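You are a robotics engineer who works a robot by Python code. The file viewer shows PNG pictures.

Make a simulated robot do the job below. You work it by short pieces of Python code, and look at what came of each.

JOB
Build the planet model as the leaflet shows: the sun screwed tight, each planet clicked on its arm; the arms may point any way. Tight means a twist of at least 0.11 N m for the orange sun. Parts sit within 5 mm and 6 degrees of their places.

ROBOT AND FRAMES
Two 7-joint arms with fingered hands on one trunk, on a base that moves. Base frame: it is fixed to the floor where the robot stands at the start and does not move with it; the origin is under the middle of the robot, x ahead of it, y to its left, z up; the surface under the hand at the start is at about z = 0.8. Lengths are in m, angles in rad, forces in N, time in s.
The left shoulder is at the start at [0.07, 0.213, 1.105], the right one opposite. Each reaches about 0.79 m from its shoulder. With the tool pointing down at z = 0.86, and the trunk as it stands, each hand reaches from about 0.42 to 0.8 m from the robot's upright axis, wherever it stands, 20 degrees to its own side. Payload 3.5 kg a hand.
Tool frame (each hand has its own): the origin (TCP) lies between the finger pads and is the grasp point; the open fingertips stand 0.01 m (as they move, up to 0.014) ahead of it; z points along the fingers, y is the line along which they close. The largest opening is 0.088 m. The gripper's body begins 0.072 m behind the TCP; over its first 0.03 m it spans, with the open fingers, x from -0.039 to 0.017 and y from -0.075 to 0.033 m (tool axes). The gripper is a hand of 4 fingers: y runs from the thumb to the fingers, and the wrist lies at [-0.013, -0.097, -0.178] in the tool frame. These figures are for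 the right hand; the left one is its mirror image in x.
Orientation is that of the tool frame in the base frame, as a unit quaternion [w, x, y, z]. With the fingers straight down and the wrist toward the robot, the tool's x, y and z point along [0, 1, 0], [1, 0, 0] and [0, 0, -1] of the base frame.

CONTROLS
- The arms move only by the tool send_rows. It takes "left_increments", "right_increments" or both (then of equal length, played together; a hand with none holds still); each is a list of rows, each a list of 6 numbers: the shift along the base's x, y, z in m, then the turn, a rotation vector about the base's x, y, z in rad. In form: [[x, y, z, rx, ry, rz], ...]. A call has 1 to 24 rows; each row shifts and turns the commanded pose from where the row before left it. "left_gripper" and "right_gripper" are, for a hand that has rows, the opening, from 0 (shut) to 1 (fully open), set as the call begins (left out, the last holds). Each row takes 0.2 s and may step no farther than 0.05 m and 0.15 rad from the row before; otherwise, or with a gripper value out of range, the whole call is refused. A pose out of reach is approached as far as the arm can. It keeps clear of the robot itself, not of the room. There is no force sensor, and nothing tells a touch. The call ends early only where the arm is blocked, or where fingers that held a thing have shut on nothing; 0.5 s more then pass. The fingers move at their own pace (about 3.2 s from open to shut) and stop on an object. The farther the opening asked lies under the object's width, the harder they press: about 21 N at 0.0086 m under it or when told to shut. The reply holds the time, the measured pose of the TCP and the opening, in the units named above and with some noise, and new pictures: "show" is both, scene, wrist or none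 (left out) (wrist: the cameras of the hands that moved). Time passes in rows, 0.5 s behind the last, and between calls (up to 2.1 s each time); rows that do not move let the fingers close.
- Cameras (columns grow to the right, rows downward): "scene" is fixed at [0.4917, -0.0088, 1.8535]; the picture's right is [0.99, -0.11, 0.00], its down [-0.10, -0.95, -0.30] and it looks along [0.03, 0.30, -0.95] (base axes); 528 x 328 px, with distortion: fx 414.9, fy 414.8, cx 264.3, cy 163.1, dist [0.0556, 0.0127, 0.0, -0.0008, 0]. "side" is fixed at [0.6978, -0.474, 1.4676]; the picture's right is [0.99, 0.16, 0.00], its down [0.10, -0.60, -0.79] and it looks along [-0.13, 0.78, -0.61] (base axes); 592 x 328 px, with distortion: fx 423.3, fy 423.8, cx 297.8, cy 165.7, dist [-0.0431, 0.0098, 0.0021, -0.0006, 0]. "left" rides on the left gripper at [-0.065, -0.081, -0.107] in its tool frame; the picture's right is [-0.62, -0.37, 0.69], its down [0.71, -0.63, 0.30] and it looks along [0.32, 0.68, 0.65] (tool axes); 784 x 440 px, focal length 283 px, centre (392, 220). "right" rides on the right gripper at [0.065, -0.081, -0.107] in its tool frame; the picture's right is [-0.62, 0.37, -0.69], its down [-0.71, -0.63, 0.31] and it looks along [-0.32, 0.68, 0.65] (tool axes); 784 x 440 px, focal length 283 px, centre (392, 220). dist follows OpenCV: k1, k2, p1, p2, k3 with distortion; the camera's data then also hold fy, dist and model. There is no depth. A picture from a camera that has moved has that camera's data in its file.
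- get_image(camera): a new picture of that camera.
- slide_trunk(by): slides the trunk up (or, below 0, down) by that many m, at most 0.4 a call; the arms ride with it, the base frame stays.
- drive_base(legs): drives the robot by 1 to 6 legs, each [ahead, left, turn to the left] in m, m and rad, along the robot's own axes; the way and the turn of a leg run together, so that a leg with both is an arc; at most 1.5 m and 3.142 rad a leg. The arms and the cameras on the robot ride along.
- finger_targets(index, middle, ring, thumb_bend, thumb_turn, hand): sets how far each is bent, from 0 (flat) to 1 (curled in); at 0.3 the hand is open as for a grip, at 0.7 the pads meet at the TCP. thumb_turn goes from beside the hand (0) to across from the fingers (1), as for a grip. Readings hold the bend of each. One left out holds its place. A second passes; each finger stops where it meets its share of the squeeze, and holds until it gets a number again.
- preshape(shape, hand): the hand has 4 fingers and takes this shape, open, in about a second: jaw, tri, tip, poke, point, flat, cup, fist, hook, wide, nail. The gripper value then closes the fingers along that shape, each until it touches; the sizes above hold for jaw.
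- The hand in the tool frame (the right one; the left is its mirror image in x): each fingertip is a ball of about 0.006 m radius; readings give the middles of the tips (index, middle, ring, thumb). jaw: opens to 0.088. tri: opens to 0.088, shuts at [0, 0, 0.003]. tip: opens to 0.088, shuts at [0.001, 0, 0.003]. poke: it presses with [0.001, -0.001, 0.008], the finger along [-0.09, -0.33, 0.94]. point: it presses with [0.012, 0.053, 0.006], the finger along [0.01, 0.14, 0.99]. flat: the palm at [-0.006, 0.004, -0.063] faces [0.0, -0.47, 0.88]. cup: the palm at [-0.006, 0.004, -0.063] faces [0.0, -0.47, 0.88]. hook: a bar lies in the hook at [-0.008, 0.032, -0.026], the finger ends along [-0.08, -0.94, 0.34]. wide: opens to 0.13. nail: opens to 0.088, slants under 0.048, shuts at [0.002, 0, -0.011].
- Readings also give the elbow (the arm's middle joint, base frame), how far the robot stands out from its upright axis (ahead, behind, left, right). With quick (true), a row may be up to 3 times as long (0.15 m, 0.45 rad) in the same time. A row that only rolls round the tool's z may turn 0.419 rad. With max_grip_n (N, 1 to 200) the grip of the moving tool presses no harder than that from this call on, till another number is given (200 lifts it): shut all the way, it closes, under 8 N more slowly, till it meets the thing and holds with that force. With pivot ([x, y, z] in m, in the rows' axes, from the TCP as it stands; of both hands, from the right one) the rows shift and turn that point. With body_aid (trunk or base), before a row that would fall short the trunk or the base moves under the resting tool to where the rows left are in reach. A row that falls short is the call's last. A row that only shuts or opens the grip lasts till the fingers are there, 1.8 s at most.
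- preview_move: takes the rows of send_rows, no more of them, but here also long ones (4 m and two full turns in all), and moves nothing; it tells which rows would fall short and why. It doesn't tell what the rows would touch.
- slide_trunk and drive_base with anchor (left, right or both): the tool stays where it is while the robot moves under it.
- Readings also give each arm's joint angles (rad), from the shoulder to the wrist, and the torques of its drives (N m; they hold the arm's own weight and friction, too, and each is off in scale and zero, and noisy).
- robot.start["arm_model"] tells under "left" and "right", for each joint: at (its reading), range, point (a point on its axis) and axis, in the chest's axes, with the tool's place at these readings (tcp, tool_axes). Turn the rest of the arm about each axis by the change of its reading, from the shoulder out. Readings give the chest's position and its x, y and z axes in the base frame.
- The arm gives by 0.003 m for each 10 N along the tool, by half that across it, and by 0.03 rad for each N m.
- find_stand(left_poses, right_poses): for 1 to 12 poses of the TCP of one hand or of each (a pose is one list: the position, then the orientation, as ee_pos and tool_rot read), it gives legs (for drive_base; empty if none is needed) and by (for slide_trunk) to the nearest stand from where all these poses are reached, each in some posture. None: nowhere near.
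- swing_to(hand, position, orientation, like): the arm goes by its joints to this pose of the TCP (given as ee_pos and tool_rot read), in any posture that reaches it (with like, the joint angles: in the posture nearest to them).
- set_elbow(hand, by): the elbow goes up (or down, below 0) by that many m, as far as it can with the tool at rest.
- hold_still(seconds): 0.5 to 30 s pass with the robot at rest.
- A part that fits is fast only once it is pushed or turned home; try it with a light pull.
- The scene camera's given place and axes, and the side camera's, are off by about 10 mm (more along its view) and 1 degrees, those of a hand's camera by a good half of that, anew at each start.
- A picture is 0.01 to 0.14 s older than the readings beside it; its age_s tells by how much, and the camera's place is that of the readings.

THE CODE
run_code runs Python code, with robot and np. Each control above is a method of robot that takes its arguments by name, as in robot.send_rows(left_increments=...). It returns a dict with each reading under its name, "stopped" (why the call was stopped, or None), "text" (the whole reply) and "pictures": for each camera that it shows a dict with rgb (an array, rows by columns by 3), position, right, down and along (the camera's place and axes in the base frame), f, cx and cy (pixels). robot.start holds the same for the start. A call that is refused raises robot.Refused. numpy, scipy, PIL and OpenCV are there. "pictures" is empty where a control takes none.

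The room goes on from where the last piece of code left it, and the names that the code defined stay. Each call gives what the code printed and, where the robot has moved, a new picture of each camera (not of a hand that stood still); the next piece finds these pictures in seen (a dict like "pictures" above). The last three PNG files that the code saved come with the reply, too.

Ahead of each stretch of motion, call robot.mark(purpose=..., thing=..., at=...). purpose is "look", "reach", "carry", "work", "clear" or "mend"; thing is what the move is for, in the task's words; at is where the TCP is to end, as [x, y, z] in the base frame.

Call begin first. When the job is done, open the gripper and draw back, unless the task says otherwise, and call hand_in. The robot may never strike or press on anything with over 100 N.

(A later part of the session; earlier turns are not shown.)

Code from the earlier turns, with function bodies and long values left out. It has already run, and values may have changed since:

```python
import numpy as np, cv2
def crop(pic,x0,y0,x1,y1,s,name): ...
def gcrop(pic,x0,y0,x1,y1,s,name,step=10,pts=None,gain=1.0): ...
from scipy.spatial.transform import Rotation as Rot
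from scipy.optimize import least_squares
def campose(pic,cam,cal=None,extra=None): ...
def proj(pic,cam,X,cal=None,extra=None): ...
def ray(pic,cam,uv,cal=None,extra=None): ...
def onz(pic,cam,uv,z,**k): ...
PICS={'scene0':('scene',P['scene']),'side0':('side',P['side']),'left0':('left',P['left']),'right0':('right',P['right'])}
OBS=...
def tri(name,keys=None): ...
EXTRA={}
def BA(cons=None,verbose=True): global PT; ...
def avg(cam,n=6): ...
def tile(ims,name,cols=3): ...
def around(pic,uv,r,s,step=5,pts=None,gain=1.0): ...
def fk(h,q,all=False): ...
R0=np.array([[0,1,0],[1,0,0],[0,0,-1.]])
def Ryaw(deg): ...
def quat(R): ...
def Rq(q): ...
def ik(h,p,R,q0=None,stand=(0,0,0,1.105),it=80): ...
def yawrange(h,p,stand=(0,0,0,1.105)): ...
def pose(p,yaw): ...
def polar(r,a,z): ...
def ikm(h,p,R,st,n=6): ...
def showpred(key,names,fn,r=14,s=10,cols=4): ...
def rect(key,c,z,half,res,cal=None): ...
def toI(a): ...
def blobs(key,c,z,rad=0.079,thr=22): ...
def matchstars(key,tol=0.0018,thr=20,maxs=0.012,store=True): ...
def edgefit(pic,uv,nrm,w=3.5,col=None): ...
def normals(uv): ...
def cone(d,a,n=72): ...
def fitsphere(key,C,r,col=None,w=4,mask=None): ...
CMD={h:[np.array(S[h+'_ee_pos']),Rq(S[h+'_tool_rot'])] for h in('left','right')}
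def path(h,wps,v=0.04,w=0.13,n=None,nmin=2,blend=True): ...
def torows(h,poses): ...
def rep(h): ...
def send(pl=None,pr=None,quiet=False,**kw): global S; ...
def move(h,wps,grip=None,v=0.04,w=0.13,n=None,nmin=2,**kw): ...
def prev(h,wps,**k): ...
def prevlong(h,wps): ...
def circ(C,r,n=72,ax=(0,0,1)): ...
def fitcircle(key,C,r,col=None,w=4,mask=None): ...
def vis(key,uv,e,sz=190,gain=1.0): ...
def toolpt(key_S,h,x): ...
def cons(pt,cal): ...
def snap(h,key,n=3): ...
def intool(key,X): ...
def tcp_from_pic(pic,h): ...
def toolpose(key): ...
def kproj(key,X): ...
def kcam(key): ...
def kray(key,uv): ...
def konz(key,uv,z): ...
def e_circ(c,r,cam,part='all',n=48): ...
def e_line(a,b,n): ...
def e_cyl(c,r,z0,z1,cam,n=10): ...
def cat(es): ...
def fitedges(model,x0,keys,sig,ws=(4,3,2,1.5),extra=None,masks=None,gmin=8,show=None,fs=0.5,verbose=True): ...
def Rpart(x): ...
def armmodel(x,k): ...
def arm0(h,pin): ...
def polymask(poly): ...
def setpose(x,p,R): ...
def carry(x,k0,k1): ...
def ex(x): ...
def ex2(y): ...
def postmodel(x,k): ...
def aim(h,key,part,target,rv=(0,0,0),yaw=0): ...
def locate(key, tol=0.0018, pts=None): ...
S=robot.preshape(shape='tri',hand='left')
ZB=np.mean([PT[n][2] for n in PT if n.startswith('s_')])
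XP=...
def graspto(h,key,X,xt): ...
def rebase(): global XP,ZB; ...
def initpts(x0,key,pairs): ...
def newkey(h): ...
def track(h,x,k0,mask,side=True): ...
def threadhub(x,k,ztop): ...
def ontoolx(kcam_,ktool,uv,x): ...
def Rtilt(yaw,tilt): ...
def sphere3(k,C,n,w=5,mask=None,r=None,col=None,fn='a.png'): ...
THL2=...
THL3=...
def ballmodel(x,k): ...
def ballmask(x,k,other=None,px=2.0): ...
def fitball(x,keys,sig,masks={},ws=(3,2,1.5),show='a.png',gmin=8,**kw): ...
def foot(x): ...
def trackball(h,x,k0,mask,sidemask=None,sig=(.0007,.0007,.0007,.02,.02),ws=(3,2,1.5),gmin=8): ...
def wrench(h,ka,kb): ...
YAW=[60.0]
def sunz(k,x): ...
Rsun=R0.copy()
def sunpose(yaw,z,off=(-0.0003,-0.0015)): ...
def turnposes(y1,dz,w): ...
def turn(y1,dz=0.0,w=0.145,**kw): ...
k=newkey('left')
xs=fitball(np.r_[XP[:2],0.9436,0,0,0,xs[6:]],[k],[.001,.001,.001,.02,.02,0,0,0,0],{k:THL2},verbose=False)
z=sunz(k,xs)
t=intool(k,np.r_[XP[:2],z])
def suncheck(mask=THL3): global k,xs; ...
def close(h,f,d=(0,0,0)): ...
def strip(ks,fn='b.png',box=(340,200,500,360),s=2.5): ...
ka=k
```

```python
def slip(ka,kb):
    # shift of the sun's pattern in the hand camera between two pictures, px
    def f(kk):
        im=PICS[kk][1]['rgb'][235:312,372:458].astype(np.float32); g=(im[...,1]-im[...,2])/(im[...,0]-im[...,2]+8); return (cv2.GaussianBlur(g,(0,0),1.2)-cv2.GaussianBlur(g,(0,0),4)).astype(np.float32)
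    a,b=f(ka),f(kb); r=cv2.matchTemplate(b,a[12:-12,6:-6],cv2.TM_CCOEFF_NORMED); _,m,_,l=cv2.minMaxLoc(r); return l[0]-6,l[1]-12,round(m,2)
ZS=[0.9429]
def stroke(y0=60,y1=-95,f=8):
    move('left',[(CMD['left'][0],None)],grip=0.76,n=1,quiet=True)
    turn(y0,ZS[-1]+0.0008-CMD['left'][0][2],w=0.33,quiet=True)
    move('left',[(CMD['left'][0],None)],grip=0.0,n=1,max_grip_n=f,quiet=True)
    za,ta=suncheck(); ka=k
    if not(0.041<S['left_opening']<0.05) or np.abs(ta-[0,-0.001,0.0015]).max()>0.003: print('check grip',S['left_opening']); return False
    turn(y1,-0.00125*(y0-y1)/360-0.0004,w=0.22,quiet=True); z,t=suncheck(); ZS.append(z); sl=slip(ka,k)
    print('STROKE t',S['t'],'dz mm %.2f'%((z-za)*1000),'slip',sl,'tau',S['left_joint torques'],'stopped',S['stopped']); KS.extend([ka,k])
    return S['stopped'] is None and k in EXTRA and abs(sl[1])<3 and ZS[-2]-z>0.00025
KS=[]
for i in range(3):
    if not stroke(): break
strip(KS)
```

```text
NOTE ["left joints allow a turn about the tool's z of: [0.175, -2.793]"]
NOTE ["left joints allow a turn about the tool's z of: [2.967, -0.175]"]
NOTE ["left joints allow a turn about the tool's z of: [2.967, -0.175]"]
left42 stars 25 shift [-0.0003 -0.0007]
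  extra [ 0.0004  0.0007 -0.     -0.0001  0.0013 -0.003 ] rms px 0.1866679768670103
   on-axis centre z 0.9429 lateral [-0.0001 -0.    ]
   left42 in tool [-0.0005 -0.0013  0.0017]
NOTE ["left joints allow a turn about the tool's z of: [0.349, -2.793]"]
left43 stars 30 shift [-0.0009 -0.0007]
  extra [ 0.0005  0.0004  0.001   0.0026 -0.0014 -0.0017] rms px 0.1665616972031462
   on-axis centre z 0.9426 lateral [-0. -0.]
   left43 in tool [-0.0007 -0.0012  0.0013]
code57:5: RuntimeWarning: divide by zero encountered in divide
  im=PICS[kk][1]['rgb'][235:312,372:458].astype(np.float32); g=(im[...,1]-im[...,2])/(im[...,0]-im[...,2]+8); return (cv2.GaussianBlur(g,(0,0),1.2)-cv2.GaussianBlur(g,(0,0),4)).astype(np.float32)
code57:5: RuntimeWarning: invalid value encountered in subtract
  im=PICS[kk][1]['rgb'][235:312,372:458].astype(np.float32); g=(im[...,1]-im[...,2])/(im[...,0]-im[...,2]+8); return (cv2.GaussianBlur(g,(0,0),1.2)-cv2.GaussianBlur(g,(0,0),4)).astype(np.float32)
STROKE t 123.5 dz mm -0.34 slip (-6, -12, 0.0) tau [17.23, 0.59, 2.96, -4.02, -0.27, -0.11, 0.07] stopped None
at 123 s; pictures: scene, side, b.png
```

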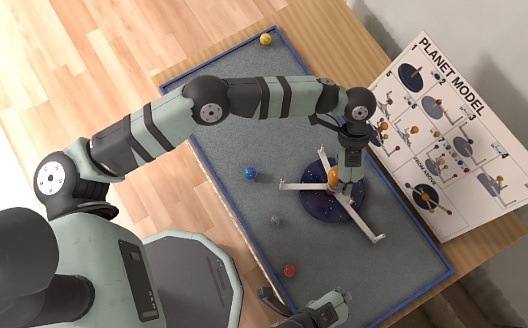

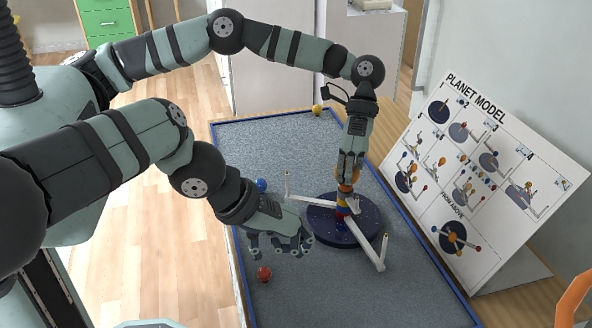

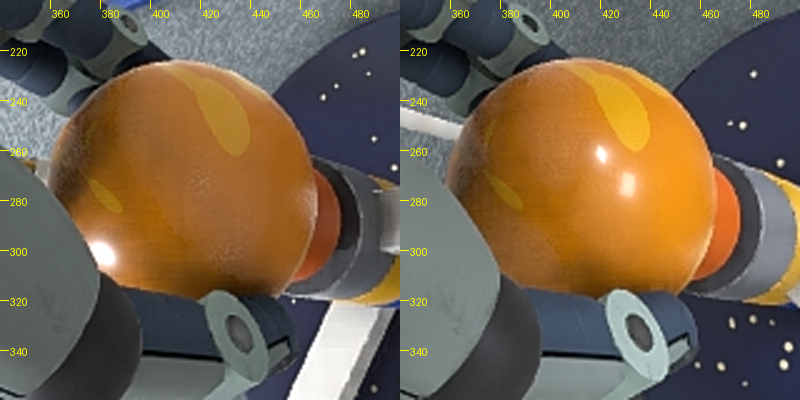

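```python
def slip(ka,kb):
    def f(kk):
        im=PICS[kk][1]['rgb'][222:322,356:468].astype(np.float32); d=im[...,0]-im[...,2]
        yy,xx=np.mgrid[222:322,356:468]; m=((np.hypot(xx-411,yy-277)<47)&(d>45)&(im[...,0]<253)).astype(np.float32); m=cv2.erode(m,np.ones((3,3)))
        g=(im[...,1]-im[...,2])/np.maximum(d,30)
        B=lambda s:cv2.GaussianBlur(g*m,(0,0),s)/(cv2.GaussianBlur(m,(0,0),s)+1e-4)
        return np.clip((B(1.2)-B(3.5))*m,-.04,.04).astype(np.float32)
    a,b=f(ka),f(kb); r=cv2.matchTemplate(np.pad(b,((25,25),(6,6))),a,cv2.TM_CCORR_NORMED); _,m,_,l=cv2.minMaxLoc(r); return l[0]-6,l[1]-25,round(m,2)
print(slip('left42','left43'),slip('left40','left41'),slip('left36','left37'))
import io,contextlib
def quietly(f,*a,keep=('STROKE','check','refused','on-axis','no stars','few'),**kw):
    b=io.StringIO()
    try:
        with contextlib.redirect_stdout(b): r=f(*a,**kw)
    finally: print('\n'.join(l for l in b.getvalue().split('\n') if any(s in l for s in keep)))
    return r
KS=[]
for i in range(3):
    if not quietly(stroke): break
strip(KS)
```

```text
(0, -1, 0.72) (0, -1, 0.8) (-3, 0, 0.82)
   on-axis centre z 0.9423 lateral [-0.0001 -0.    ]
   on-axis centre z 0.9418 lateral [-0. -0.]
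STROKE t 134.3 dz mm -0.56 slip (-1, -2, 0.8) tau [17.02, -0.85, 4.16, -4.48, -0.65, 0.39, 0.02] stopped None
   on-axis centre z 0.9418 lateral [-0.0002 -0.    ]
   on-axis centre z 0.9410 lateral [-0.0002 -0.0002]
STROKE t 144.2 dz mm -0.82 slip (0, -2, 0.57) tau [17.53, 1.55, 2.47, -5.05, -0.32, -0.42, -0.02] stopped None
   on-axis centre z 0.9412 lateral [-0.0001 -0.    ]
   on-axis centre z 0.9405 lateral [-0.0002 -0.0001]
STROKE t 153.9 dz mm -0.67 slip (0, 0, 0.84) tau [17.02, 0.05, 3.47, -4.39, -0.61, -0.16, -0.02] stopped None
at 154 s; pictures: scene, left, side, b.png
```

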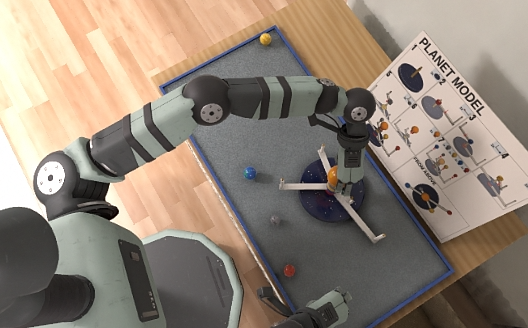

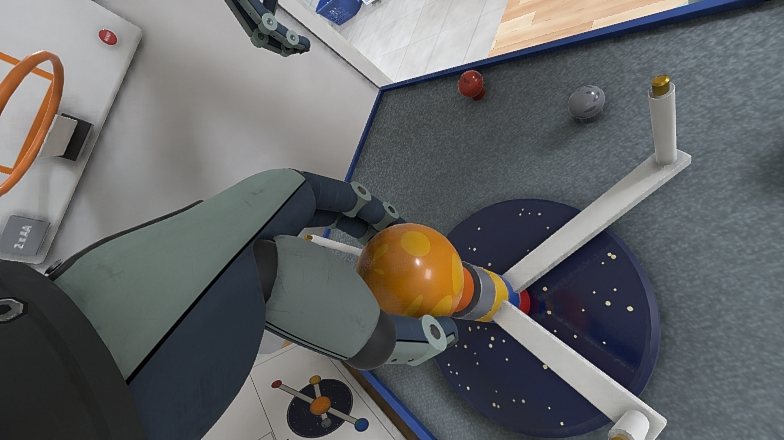

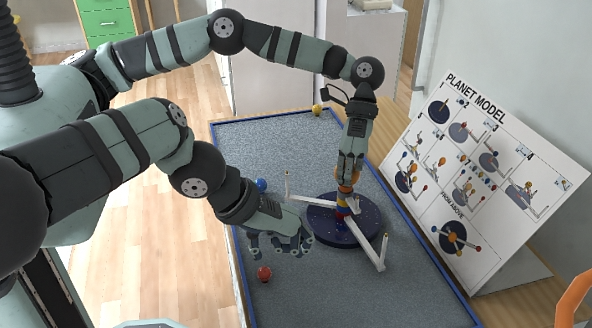

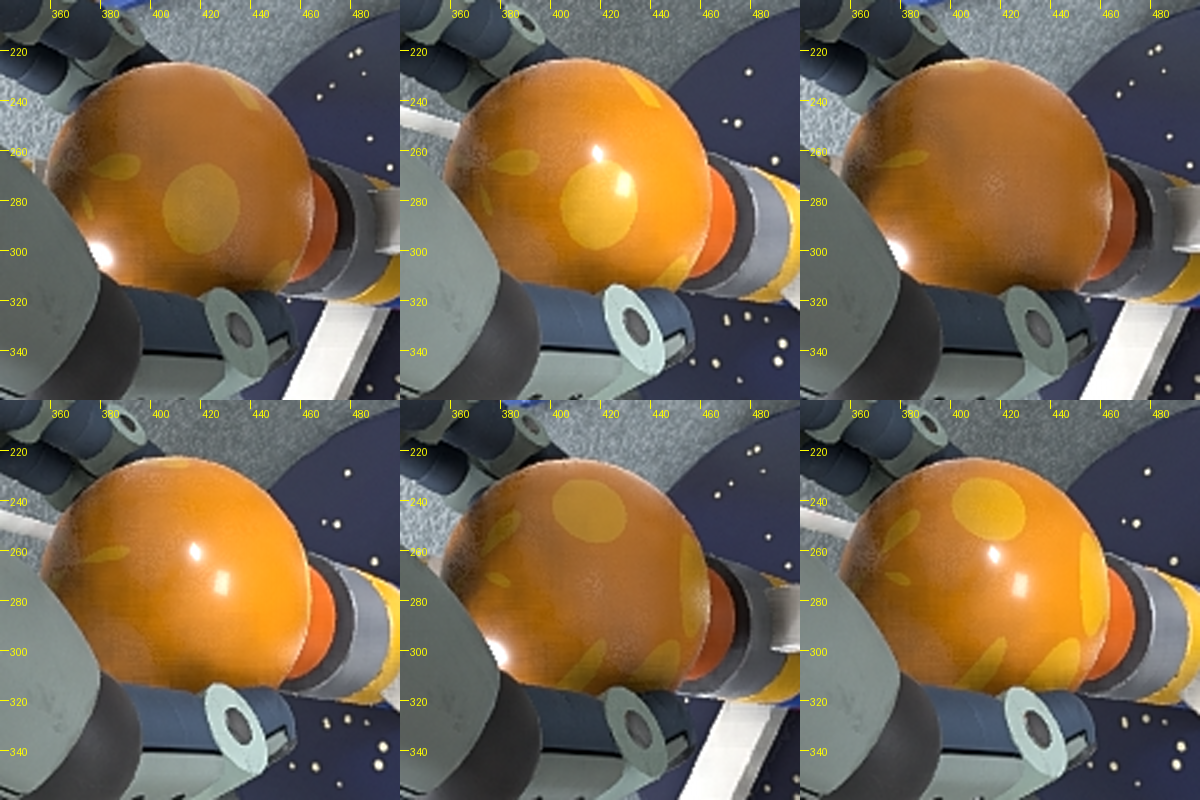

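```python
def stackmodel(x,k):
    cam=kcam(k); c=XP[:2]
    return cat([e_circ([*c,x[0]],0.0138,cam,'near',40),e_circ([*c,x[1]],0.0166,cam,'near',40),e_circ([*c,x[2]],0.0166,cam,'near',40),e_circ([*c,x[3]],0.0166,cam,'near',40)])
def basemove(cam):
    key=cam+'tmp'; PICS[key]=(cam,avg(cam,5)); o=matchstars(key,store=False); o0=OBS[cam+'0']; ns=[n for n in o if n in o0]
    if len(ns)<4: print('few'); return
    A=konz(key,[o0[n] for n in ns],ZB)[:,:2]-XP[:2]; B=konz(key,[o[n] for n in ns],ZB)[:,:2]-XP[:2]
    s=least_squares(lambda x:((A@Rot.from_euler('z',x[2]).as_matrix()[:2,:2].T+x[:2]-B)*1000).ravel(),np.zeros(3),loss='soft_l1',f_scale=0.3)
    print(cam,len(ns),'base shift mm',s.x[:2]*1000,'turn deg',np.degrees(s.x[2]))
basemove('side');basemove('scene')
for kk in KS[-2:]: fitedges(stackmodel,[0.9015,0.8993,0.8813,0.863],[kk],[.002]*4,ws=(2,1.5),show='a.png')
gcrop(PICS['sidetmp'][1],320,160,375,225,12,'b.png',5)
```

```text
sidetmp stars 10 shift [0.0001 0.0001]
side 10 base shift mm [-0.0333  0.0532] turn deg -0.01552856098626038
scenetmp stars 10 shift [-0.0002  0.    ]
scene 10 base shift mm [-0.0645  0.2174] turn deg -0.03568261466696883
fit [0.9015 0.8996 0.88   0.8619] 
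 sd [0.0003 0.0004 0.0004 0.0005] {'left48': (77, 0.29)}
fit [0.9009 0.8984 0.8803 0.8622] 
 sd [0.0003 0.0003 0.0004 0.0005] {'left49': (80, 0.17)}
at 154 s; pictures: a.png, b.png
```

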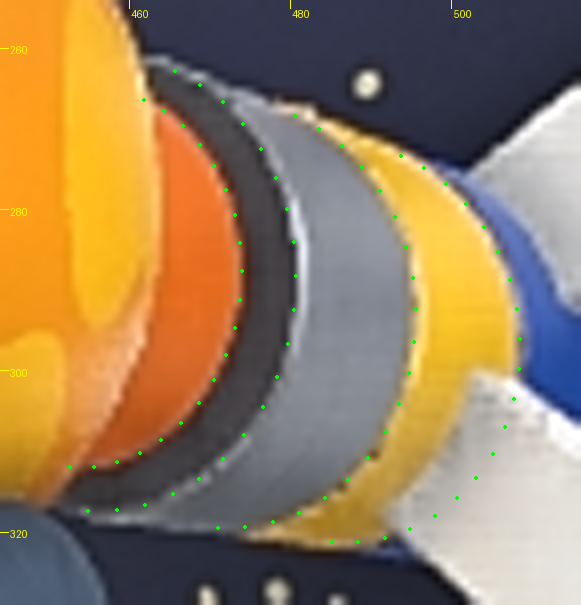

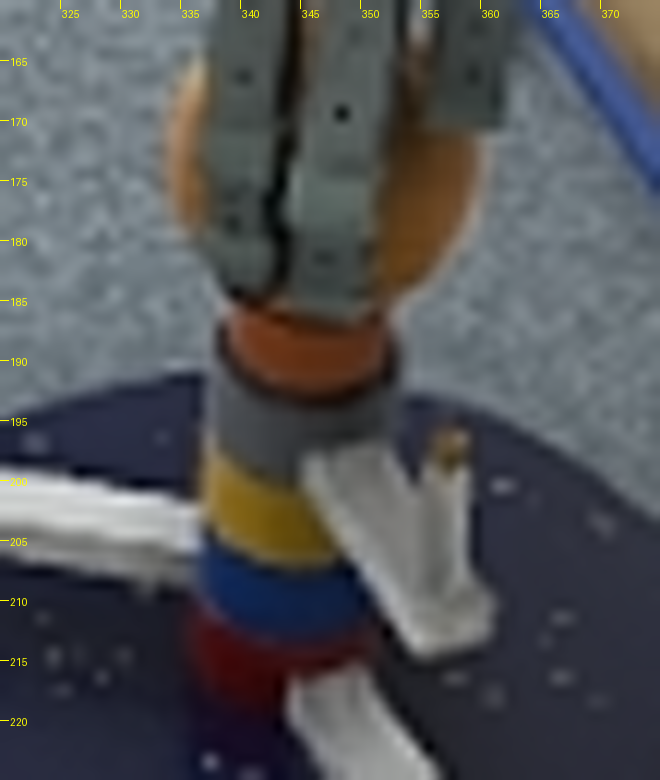

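```python
Q=np.r_[XP[:2]+0.068*np.array([np.cos(np.radians(-122)),np.sin(np.radians(-122))]),ZB]
Rh=Rtilt(58,-10); ph=Q-Rh@[0.012,0.053,0.006]; print(Q,ph)
pr=path('right',[(ph+[-0.004,-0.012,0.045],Rh),(ph+[0,0,0.012],Rh,0.02),(ph,Rh,0.006)])
n=len(pr); pl=[tuple(CMD['left'])]*n+turnposes(60,0,0.33); pr2=pr+[pr[-1]]*(len(pl)-n); print(n,len(pl))
print(robot.preview_move(left_increments=torows('left',pl),right_increments=torows('right',pr2))['text'])
```

```text
[0.6513 0.1587 0.827 ] [0.6333 0.1072 0.8237]
11 21
every row is in reach
left fingertips at the last pose, as now bent (base frame): [[0.707, 0.237, 0.937], [0.694, 0.245, 0.936], [0.666, 0.226, 0.995], [0.671, 0.191, 0.937]]
right fingertips at the last pose, as now bent (base frame): [[0.641, 0.136, 0.827], [0.654, 0.128, 0.827], [0.642, 0.083, 0.869], [0.616, 0.081, 0.817]]
at 154 s; pictures: scene, side
```

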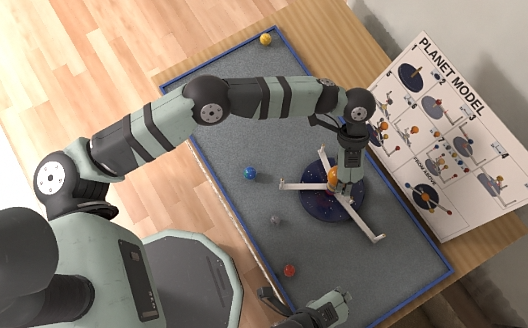

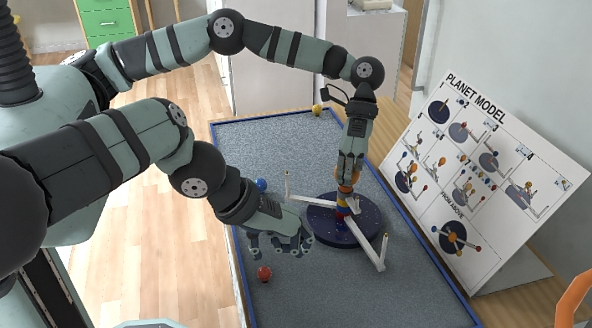

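```python
robot.mark(purpose="reach",thing="planet model's base",at=[float(v) for v in ph])
S=robot.preshape(shape='point',hand='right'); rep('right')
move('right',[(ph+[-0.004,-0.012,0.05],Rh),(ph+[0,0,0.010],Rh,0.02)])
kr=newkey('right'); locate(kr); p,R=toolpose(kr); print(p-CMD['right'][0],p+np.array(S['right_fingertips'])@R.T)
```

```text
right t 155.5 pos [ 0.5995 -0.0505  0.9815] err mm [-0.5 -0.5  1.5] rot err mrad [-1.   5.6 -5.3] open 0.0001 stopped None
   bend [0.28, 0.96, 0.96, 0.98, 0.61] tips [[0.0121, 0.0535, 0.0003], [-0.008, -0.0059, -0.0441], [-0.0209, -0.0093, -0.0474], [0.0157, 0.0276, -0.0227]] 
   q [2.485, 0.737, 1.007, 2.363, 1.11, 0.117, -0.099] tau [9.84, -3.01, 4.32, -2.6, -0.24, 0.4, -0.06] elbow [0.4555, -0.3242, 1.2799] chest z 1.1062
right t 157.8 pos [0.6319 0.1067 0.8336] err mm [-1.4 -0.5 -0.1] rot err mrad [-5.4  1.7 -0.7] open 0.0807 stopped None
   bend [0.29, 1.0, 1.0, 0.99, 0.87] tips [[0.0124, 0.0517, -0.0007], [-0.0076, -0.0063, -0.0484], [-0.0207, -0.0081, -0.0519], [0.0148, 0.025, -0.0223]] 
   q [1.84, 0.536, 0.949, 1.944, 0.335, 0.387, -1.103] tau [14.1, -0.59, 5.82, -0.36, -1.03, 0.15, 0.05] elbow [0.5446, -0.2509, 1.1587] chest z 1.1058
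NOTE ["right joints allow a turn about the tool's z of: [2.269, -2.618]"]
right50 stars 9 shift [-0.0003 -0.0014]
  extra [-0.0003  0.0005  0.0006 -0.0007 -0.001   0.0002] rms px 0.4079613248036061
[-0.     -0.0013  0.0017] [[0.6497 0.1557 0.8446]
 [0.632  0.09   0.8821]
 [0.6418 0.081  0.8853]
 [0.6317 0.1316 0.8615]]
at 158 s; pictures: scene, right, side
```

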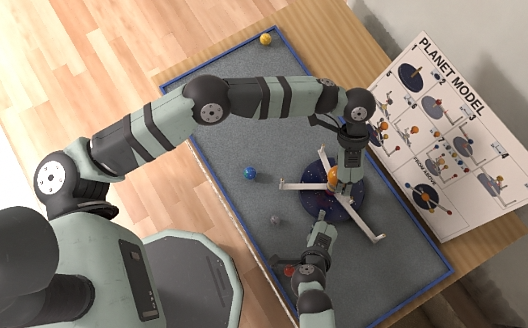

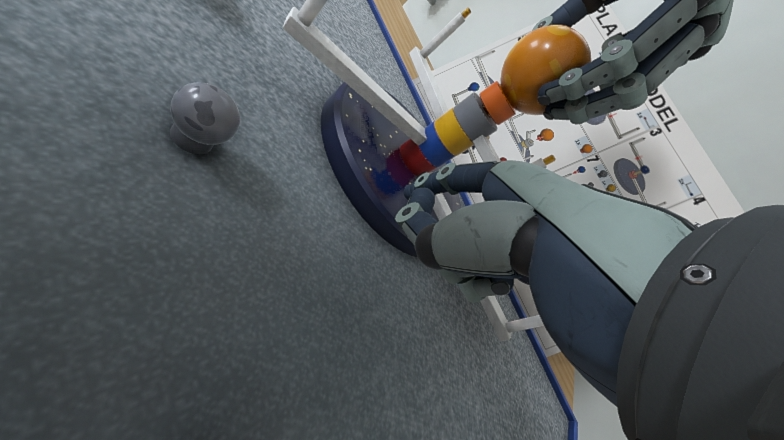

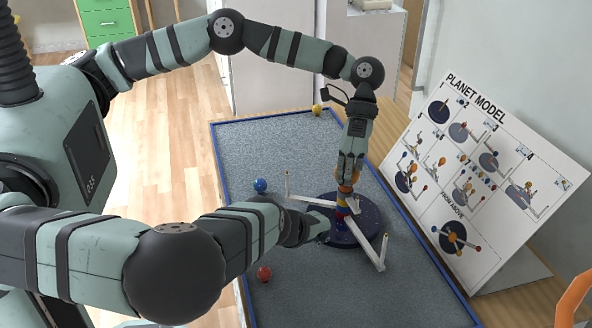

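```python
robot.mark(purpose="work",thing="planet model's base",at=[float(v) for v in ph])
kr0=kr; c=CMD['right'][0]
move('right',[(c+[0.001,0.002,-0.009],None,0.005),(c+[0.001,0.002,-0.0135],None,0.002)])
kr=newkey('right'); wrench('right',kr0,kr)
gcrop(PICS[kr][1],440,20,600,150,7,'a.png')
```

```text
right t 159.2 pos [0.6336 0.1084 0.8219] err mm [-0.7 -0.8  1.7] rot err mrad [-5.4  1.7 -0.7] open 0.0807 stopped None
   bend [0.29, 1.0, 1.0, 0.99, 0.87] tips [[0.0124, 0.0517, -0.0007], [-0.0076, -0.0063, -0.0484], [-0.0207, -0.0081, -0.0519], [0.0148, 0.025, -0.0223]] 
   q [1.808, 0.52, 0.937, 1.918, 0.304, 0.396, -1.126] tau [13.4, -0.31, 5.4, -0.11, -1.06, 0.18, -0.1] elbow [0.547, -0.2466, 1.1534] chest z 1.1058
NOTE ["right joints allow a turn about the tool's z of: [2.269, -2.443]"]
   wrench on hand [-0.5 -0.7  1.6] [-0.05  0.09 -0.15] dtau [-0.7   0.28 -0.42  0.25 -0.03  0.03 -0.15]
at 159 s; pictures: scene, right, side, a.png
```

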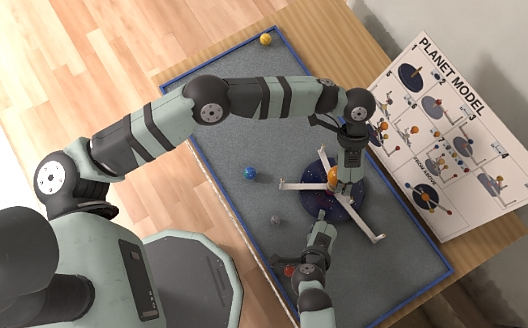

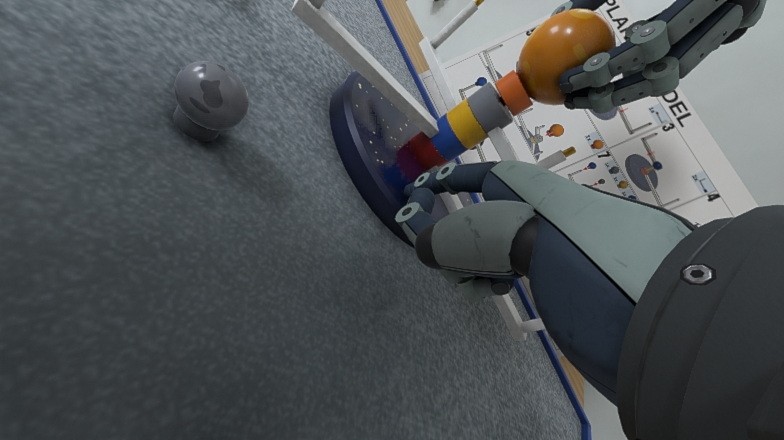

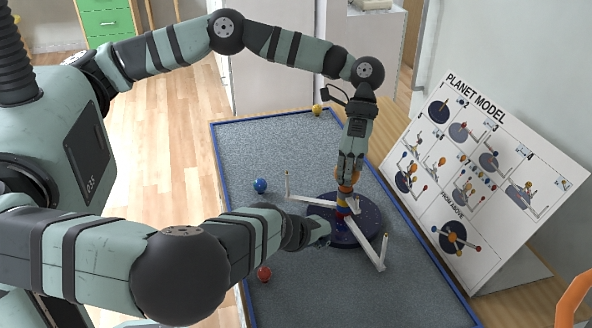

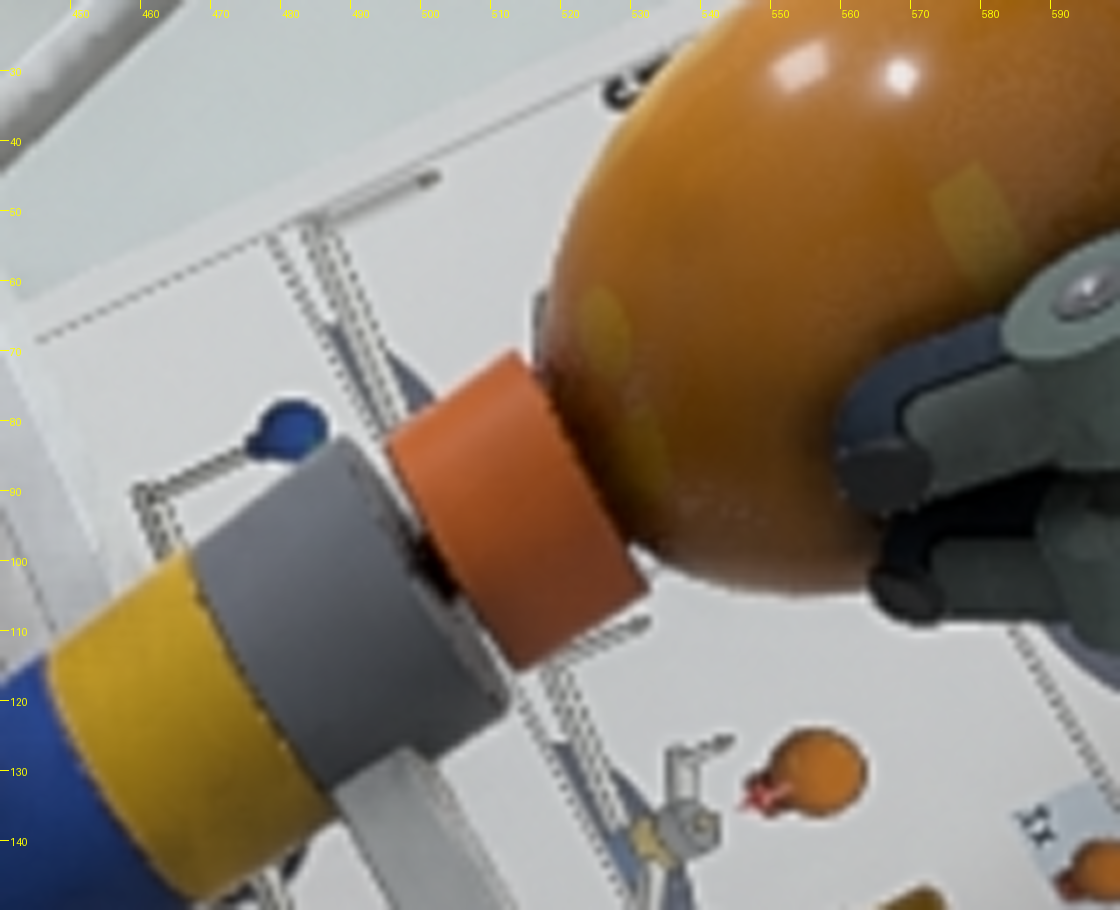

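```python
move('right',[(CMD['right'][0]+[0,0,-0.0015],None)],n=2)
kr=newkey('right'); wrench('right',kr0,kr)
robot.mark(purpose="work",thing="orange sun",at=[float(XP[0]),float(XP[1]),0.940])
KS=[];KR=[]
for i in range(2):
    ok=quietly(stroke); KR.append(newkey('right'))
    if not ok: break
strip(KS); strip(KR,'a.png',(470,55,550,135),6); rep('right'); basemove('scene')
```

```text
right t 159.9 pos [0.635  0.1081 0.8205] err mm [ 0.7 -1.1  1.8] rot err mrad [-1.   2.5 -0.4] open 0.0807 stopped None
   bend [0.29, 1.0, 1.0, 0.99, 0.87] tips [[0.0117, 0.053, -0.0009], [-0.0076, -0.0063, -0.0484], [-0.0207, -0.0081, -0.0519], [0.0148, 0.025, -0.0223]] 
   q [1.805, 0.52, 0.935, 1.916, 0.297, 0.4, -1.131] tau [12.75, -0.02, 4.69, -0.2, -0.86, 0.14, -0.09] elbow [0.5476, -0.2417, 1.1502] chest z 1.1058
NOTE ["right joints allow a turn about the tool's z of: [2.269, -2.443]"]
   wrench on hand [-0.9 -0.7  3.3] [-0.09  0.06 -0.14] dtau [-1.35  0.57 -1.13  0.16  0.17 -0.01 -0.14]
   on-axis centre z 0.9408 lateral [-0.0001 -0.    ]
   on-axis centre z 0.9401 lateral [-0.0001 -0.0001]
STROKE t 169.7 dz mm -0.69 slip (-1, -2, 0.47) tau [16.14, 0.22, 2.43, -4.11, -0.24, -0.17, 0.07] stopped None
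   on-axis centre z 0.9401 lateral [0. 0.]
   on-axis centre z 0.9396 lateral [-0.0001 -0.0001]
STROKE t 179.8 dz mm -0.56 slip (0, -1, 0.83) tau [16.09, 0.17, 2.52, -3.91, -0.19, 0.02, 0.04] stopped None
right t 179.8 pos [0.6338 0.1076 0.8205] err mm [-0.5 -1.6  1.8] rot err mrad [-1.   2.5 -0.4] open 0.0804 stopped None
   bend [0.29, 1.0, 1.0, 0.99, 0.87] tips [[0.0116, 0.0533, -0.0008], [-0.0076, -0.0063, -0.0484], [-0.0207, -0.0081, -0.0519], [0.0148, 0.025, -0.0223]] 
   q [1.803, 0.52, 0.935, 1.915, 0.295, 0.398, -1.133] tau [13.24, -0.09, 4.61, 0.27, -0.66, 0.03, -0.08] elbow [0.547, -0.2454, 1.1515] chest z 1.1062
scenetmp stars 9 shift [-0.0002  0.0001]
scene 9 base shift mm [-0.0462  0.296 ] turn deg -0.07435230725308259
at 180 s; pictures: scene, side, b.png, a.png
```

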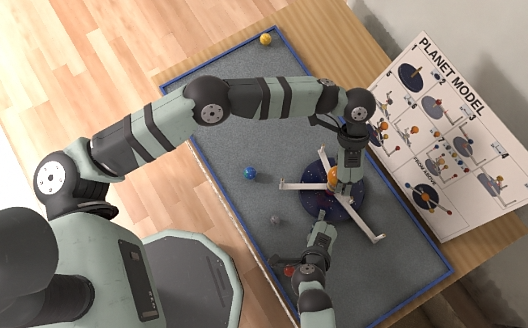

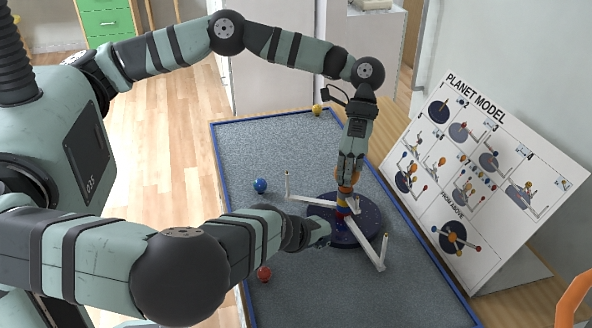

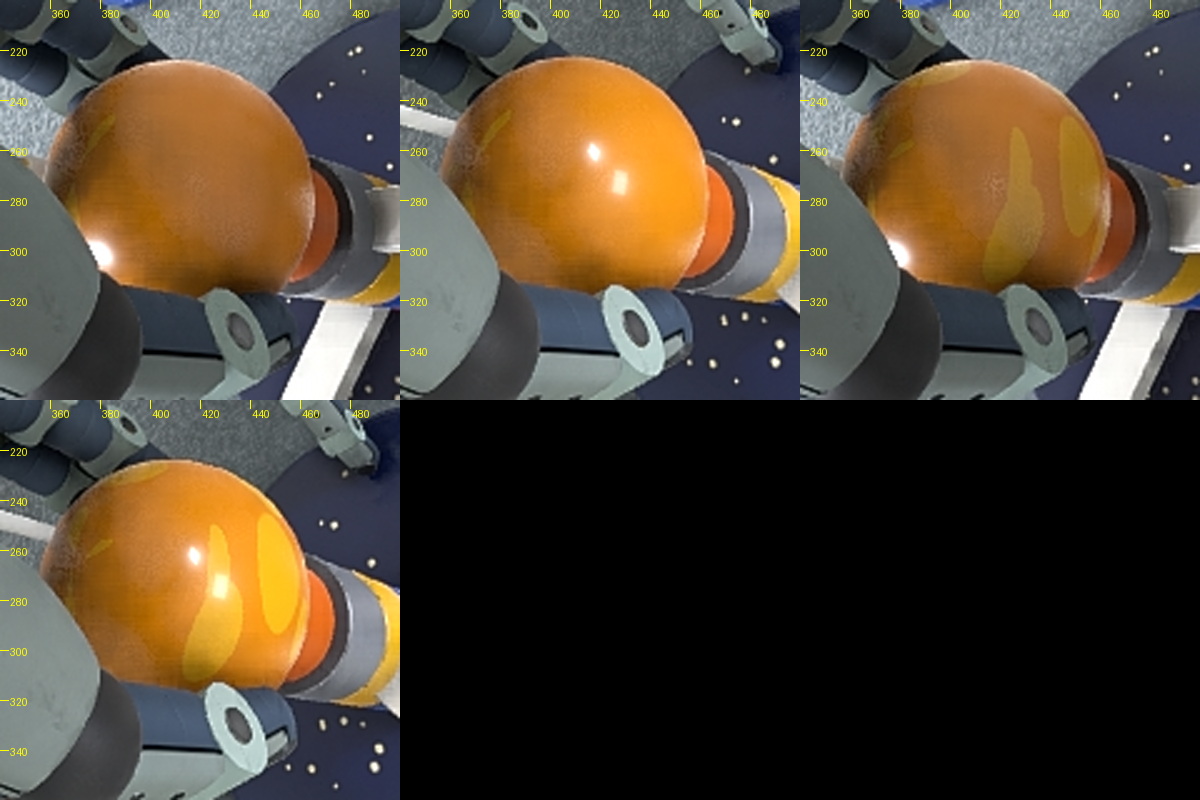

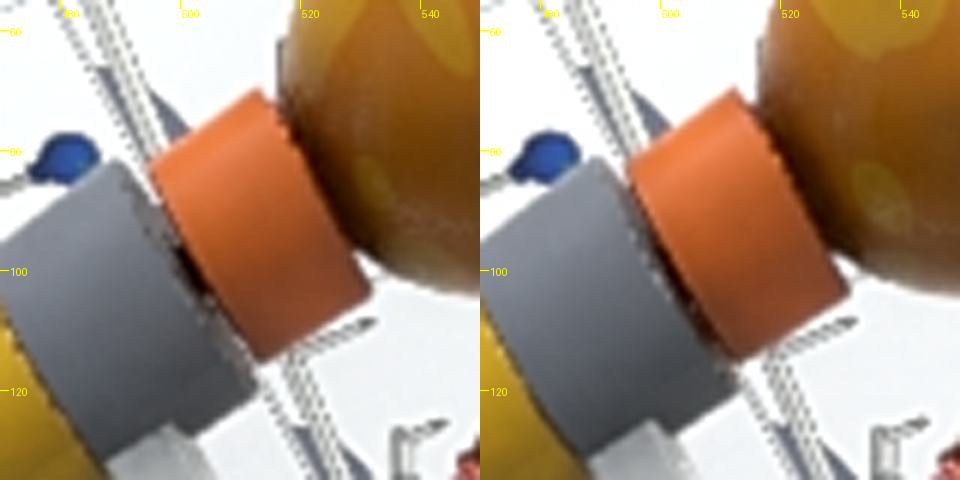

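```python
KS=[];KR=[]
for i in range(2):
    ok=quietly(stroke); KR.append(newkey('right'))
    if not ok or abs(S['left_joint torques'][6]-0.04)>0.09: break
strip(KS); strip(KR,'a.png',(470,55,550,135),6); rep('left'); basemove('scene')
```

```text
on-axis centre z 0.9397 lateral [-0.0002 -0.    ]
   on-axis centre z 0.9390 lateral [-0.0001 -0.0001]
STROKE t 189.9 dz mm -0.67 slip (-1, -2, 0.79) tau [17.6, 0.61, 3.12, -4.65, -0.54, -0.14, 0.0] stopped None
   on-axis centre z 0.9390 lateral [-0.0002 -0.    ]
   on-axis centre z 0.9330 lateral [-0.0013 -0.0008]
STROKE t 199.8 dz mm -5.95 slip (2, 1, 0.13) tau [16.12, -0.96, 3.79, -1.46, -0.91, -1.55, 0.23] stopped None
left t 199.8 pos [0.6892 0.2181 0.9368] err mm [ 4.3  1.2 -2.1] rot err mrad [-0.3 -8.   3.2] open 0.0294 stopped None
   bend [0.56, 0.63, 1.0, 0.54, 1.0] tips [[-0.0063, 0.021, 0.0032], [0.0067, 0.0152, 0.0021], [0.0221, -0.0017, -0.0541], [0.0031, -0.0223, 0.0023]] 
   q [1.918, 0.141, 0.517, 0.813, -0.363, -1.304, -1.47] tau [16.12, -0.96, 3.79, -1.46, -0.91, -1.55, 0.23] elbow [0.4167, 0.3237, 1.1805] chest z 1.1056
scenetmp few stars
few
at 200 s; pictures: scene, right, left, side, b.png, a.png
```

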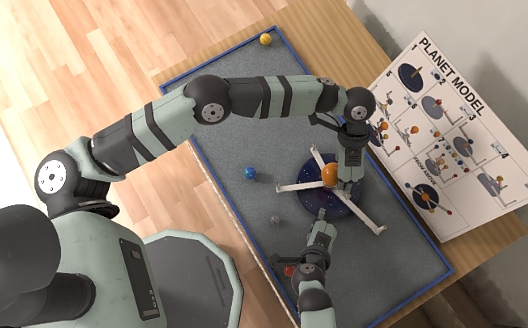

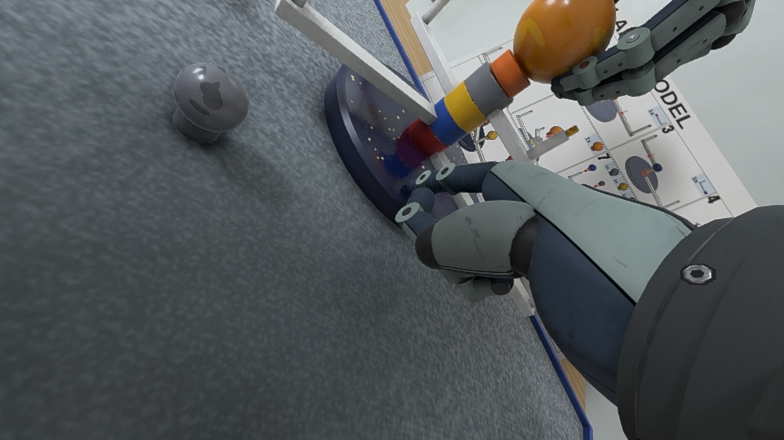

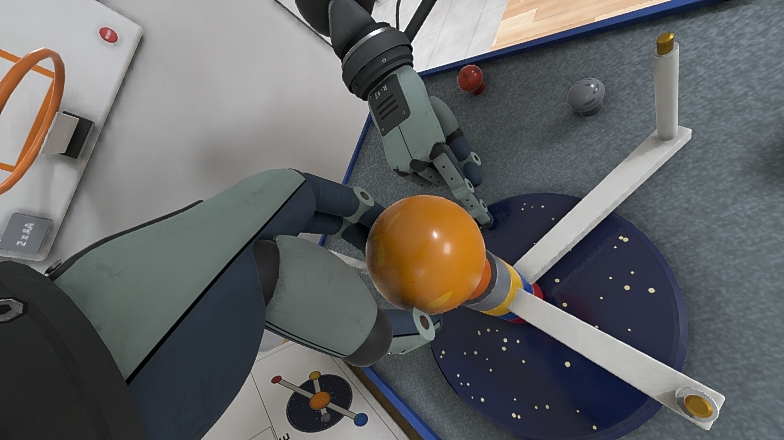

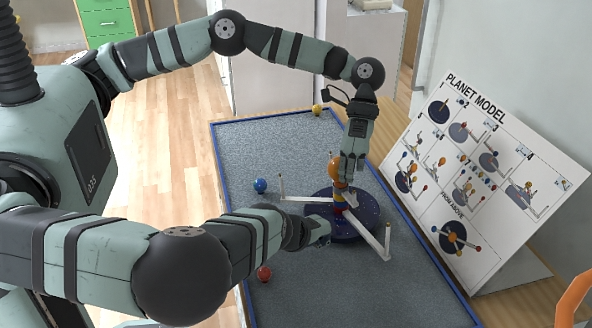

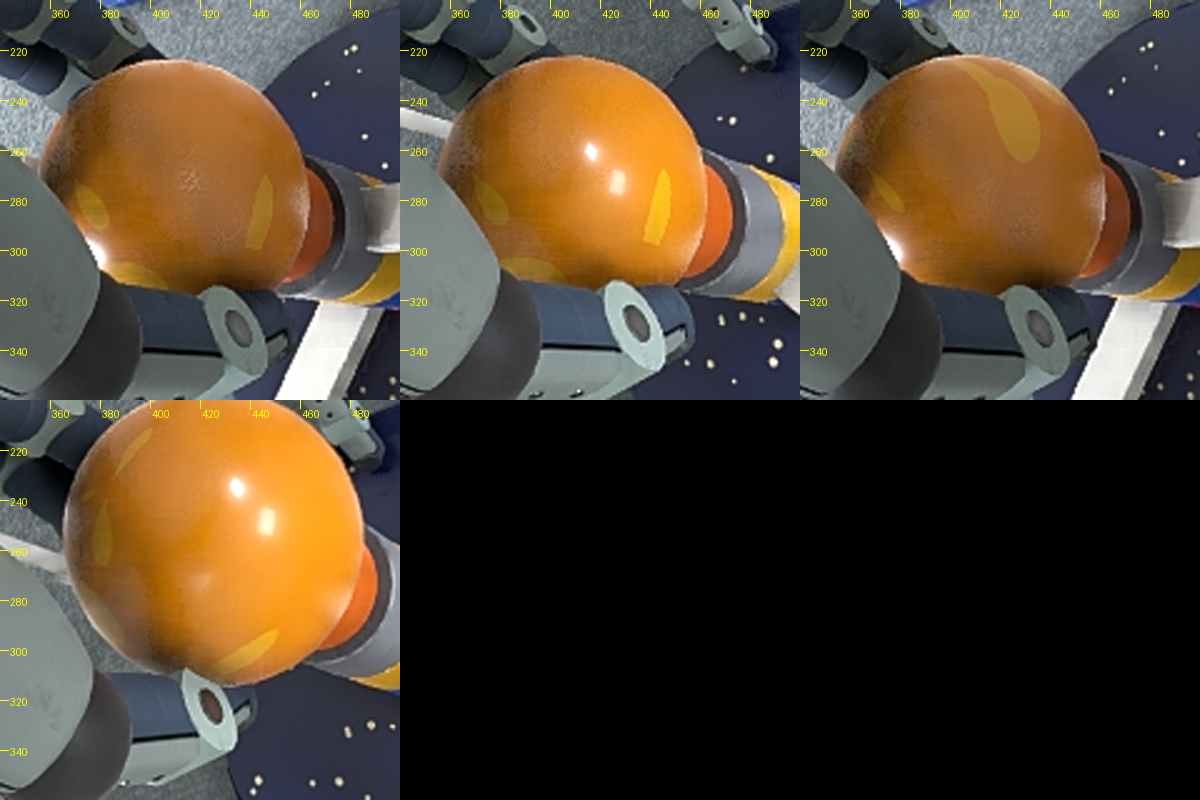

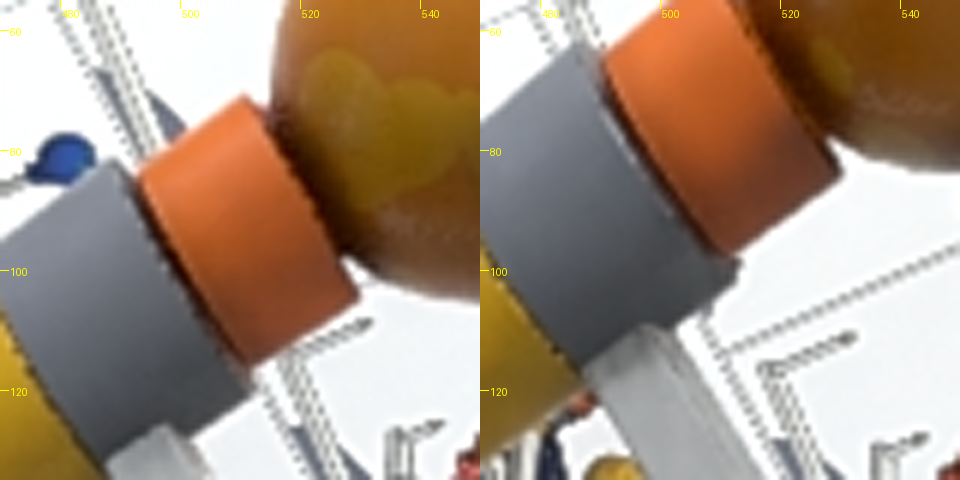

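```python
kl=KS[-1]; kr=KR[-1]; EXTRA.pop(kl,None)
for c_ in('scene','side'): PICS[c_+'M']=(c_,avg(c_,5))
uv,r,e,m=fitsphere(kl,kcam(kl)+kray(kl,(426,254))[1]*0.132,0.0268,w=5); p,d=kray(kl,uv); C=p+d*0.132*0.0268/r; print('sun',C,intool(kl,C),m)
wrench('left',KS[1],kl); rep('right'); wrench('right',kr0,kr)
tile([gcrop(PICS[a][1],270,130,410,280,4.5,None,20) for a in ['side'+KS[1][4:],'sideM']]+[gcrop(PICS[a][1],265,125,405,255,4.5,None,20) for a in ['scene'+KS[1][4:],'sceneM']],'a.png',2)
tile([gcrop(PICS[a][1],270,0,640,280,2.2,None,20,None,1.5) for a in KR],'b.png',2)
```

```text
sun [0.6722 0.2228 0.9454] [-0.0177 -0.0038 -0.0088] 0.16826995920783494
   wrench on hand [8.2 3.9 0.6] [0.03 0.03 0.03] dtau [-1.48 -1.57  0.67  3.19 -0.37 -1.41  0.23]
right t 199.8 pos [0.6342 0.1098 0.8205] err mm [-0.1  0.6  1.8] rot err mrad [ 4.1 -1.4  3.4] open 0.0 stopped None
   bend [0.25, 1.0, 1.0, 0.99, 0.87] tips [[0.0124, 0.0573, -0.0008], [-0.0076, -0.0063, -0.0484], [-0.0207, -0.0081, -0.0519], [0.0148, 0.025, -0.0223]] 
   q [1.805, 0.525, 0.935, 1.922, 0.29, 0.4, -1.136] tau [12.52, -0.14, 4.03, -0.79, -0.07, 0.08, -0.04] elbow [0.5467, -0.2416, 1.1504] chest z 1.1056
   wrench on hand [-0.9  1.4  3.7] [ 0.01 -0.06 -0.06] dtau [-1.58  0.45 -1.79 -0.43  0.96 -0.07 -0.09]
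at 200 s; pictures: a.png, b.png
```

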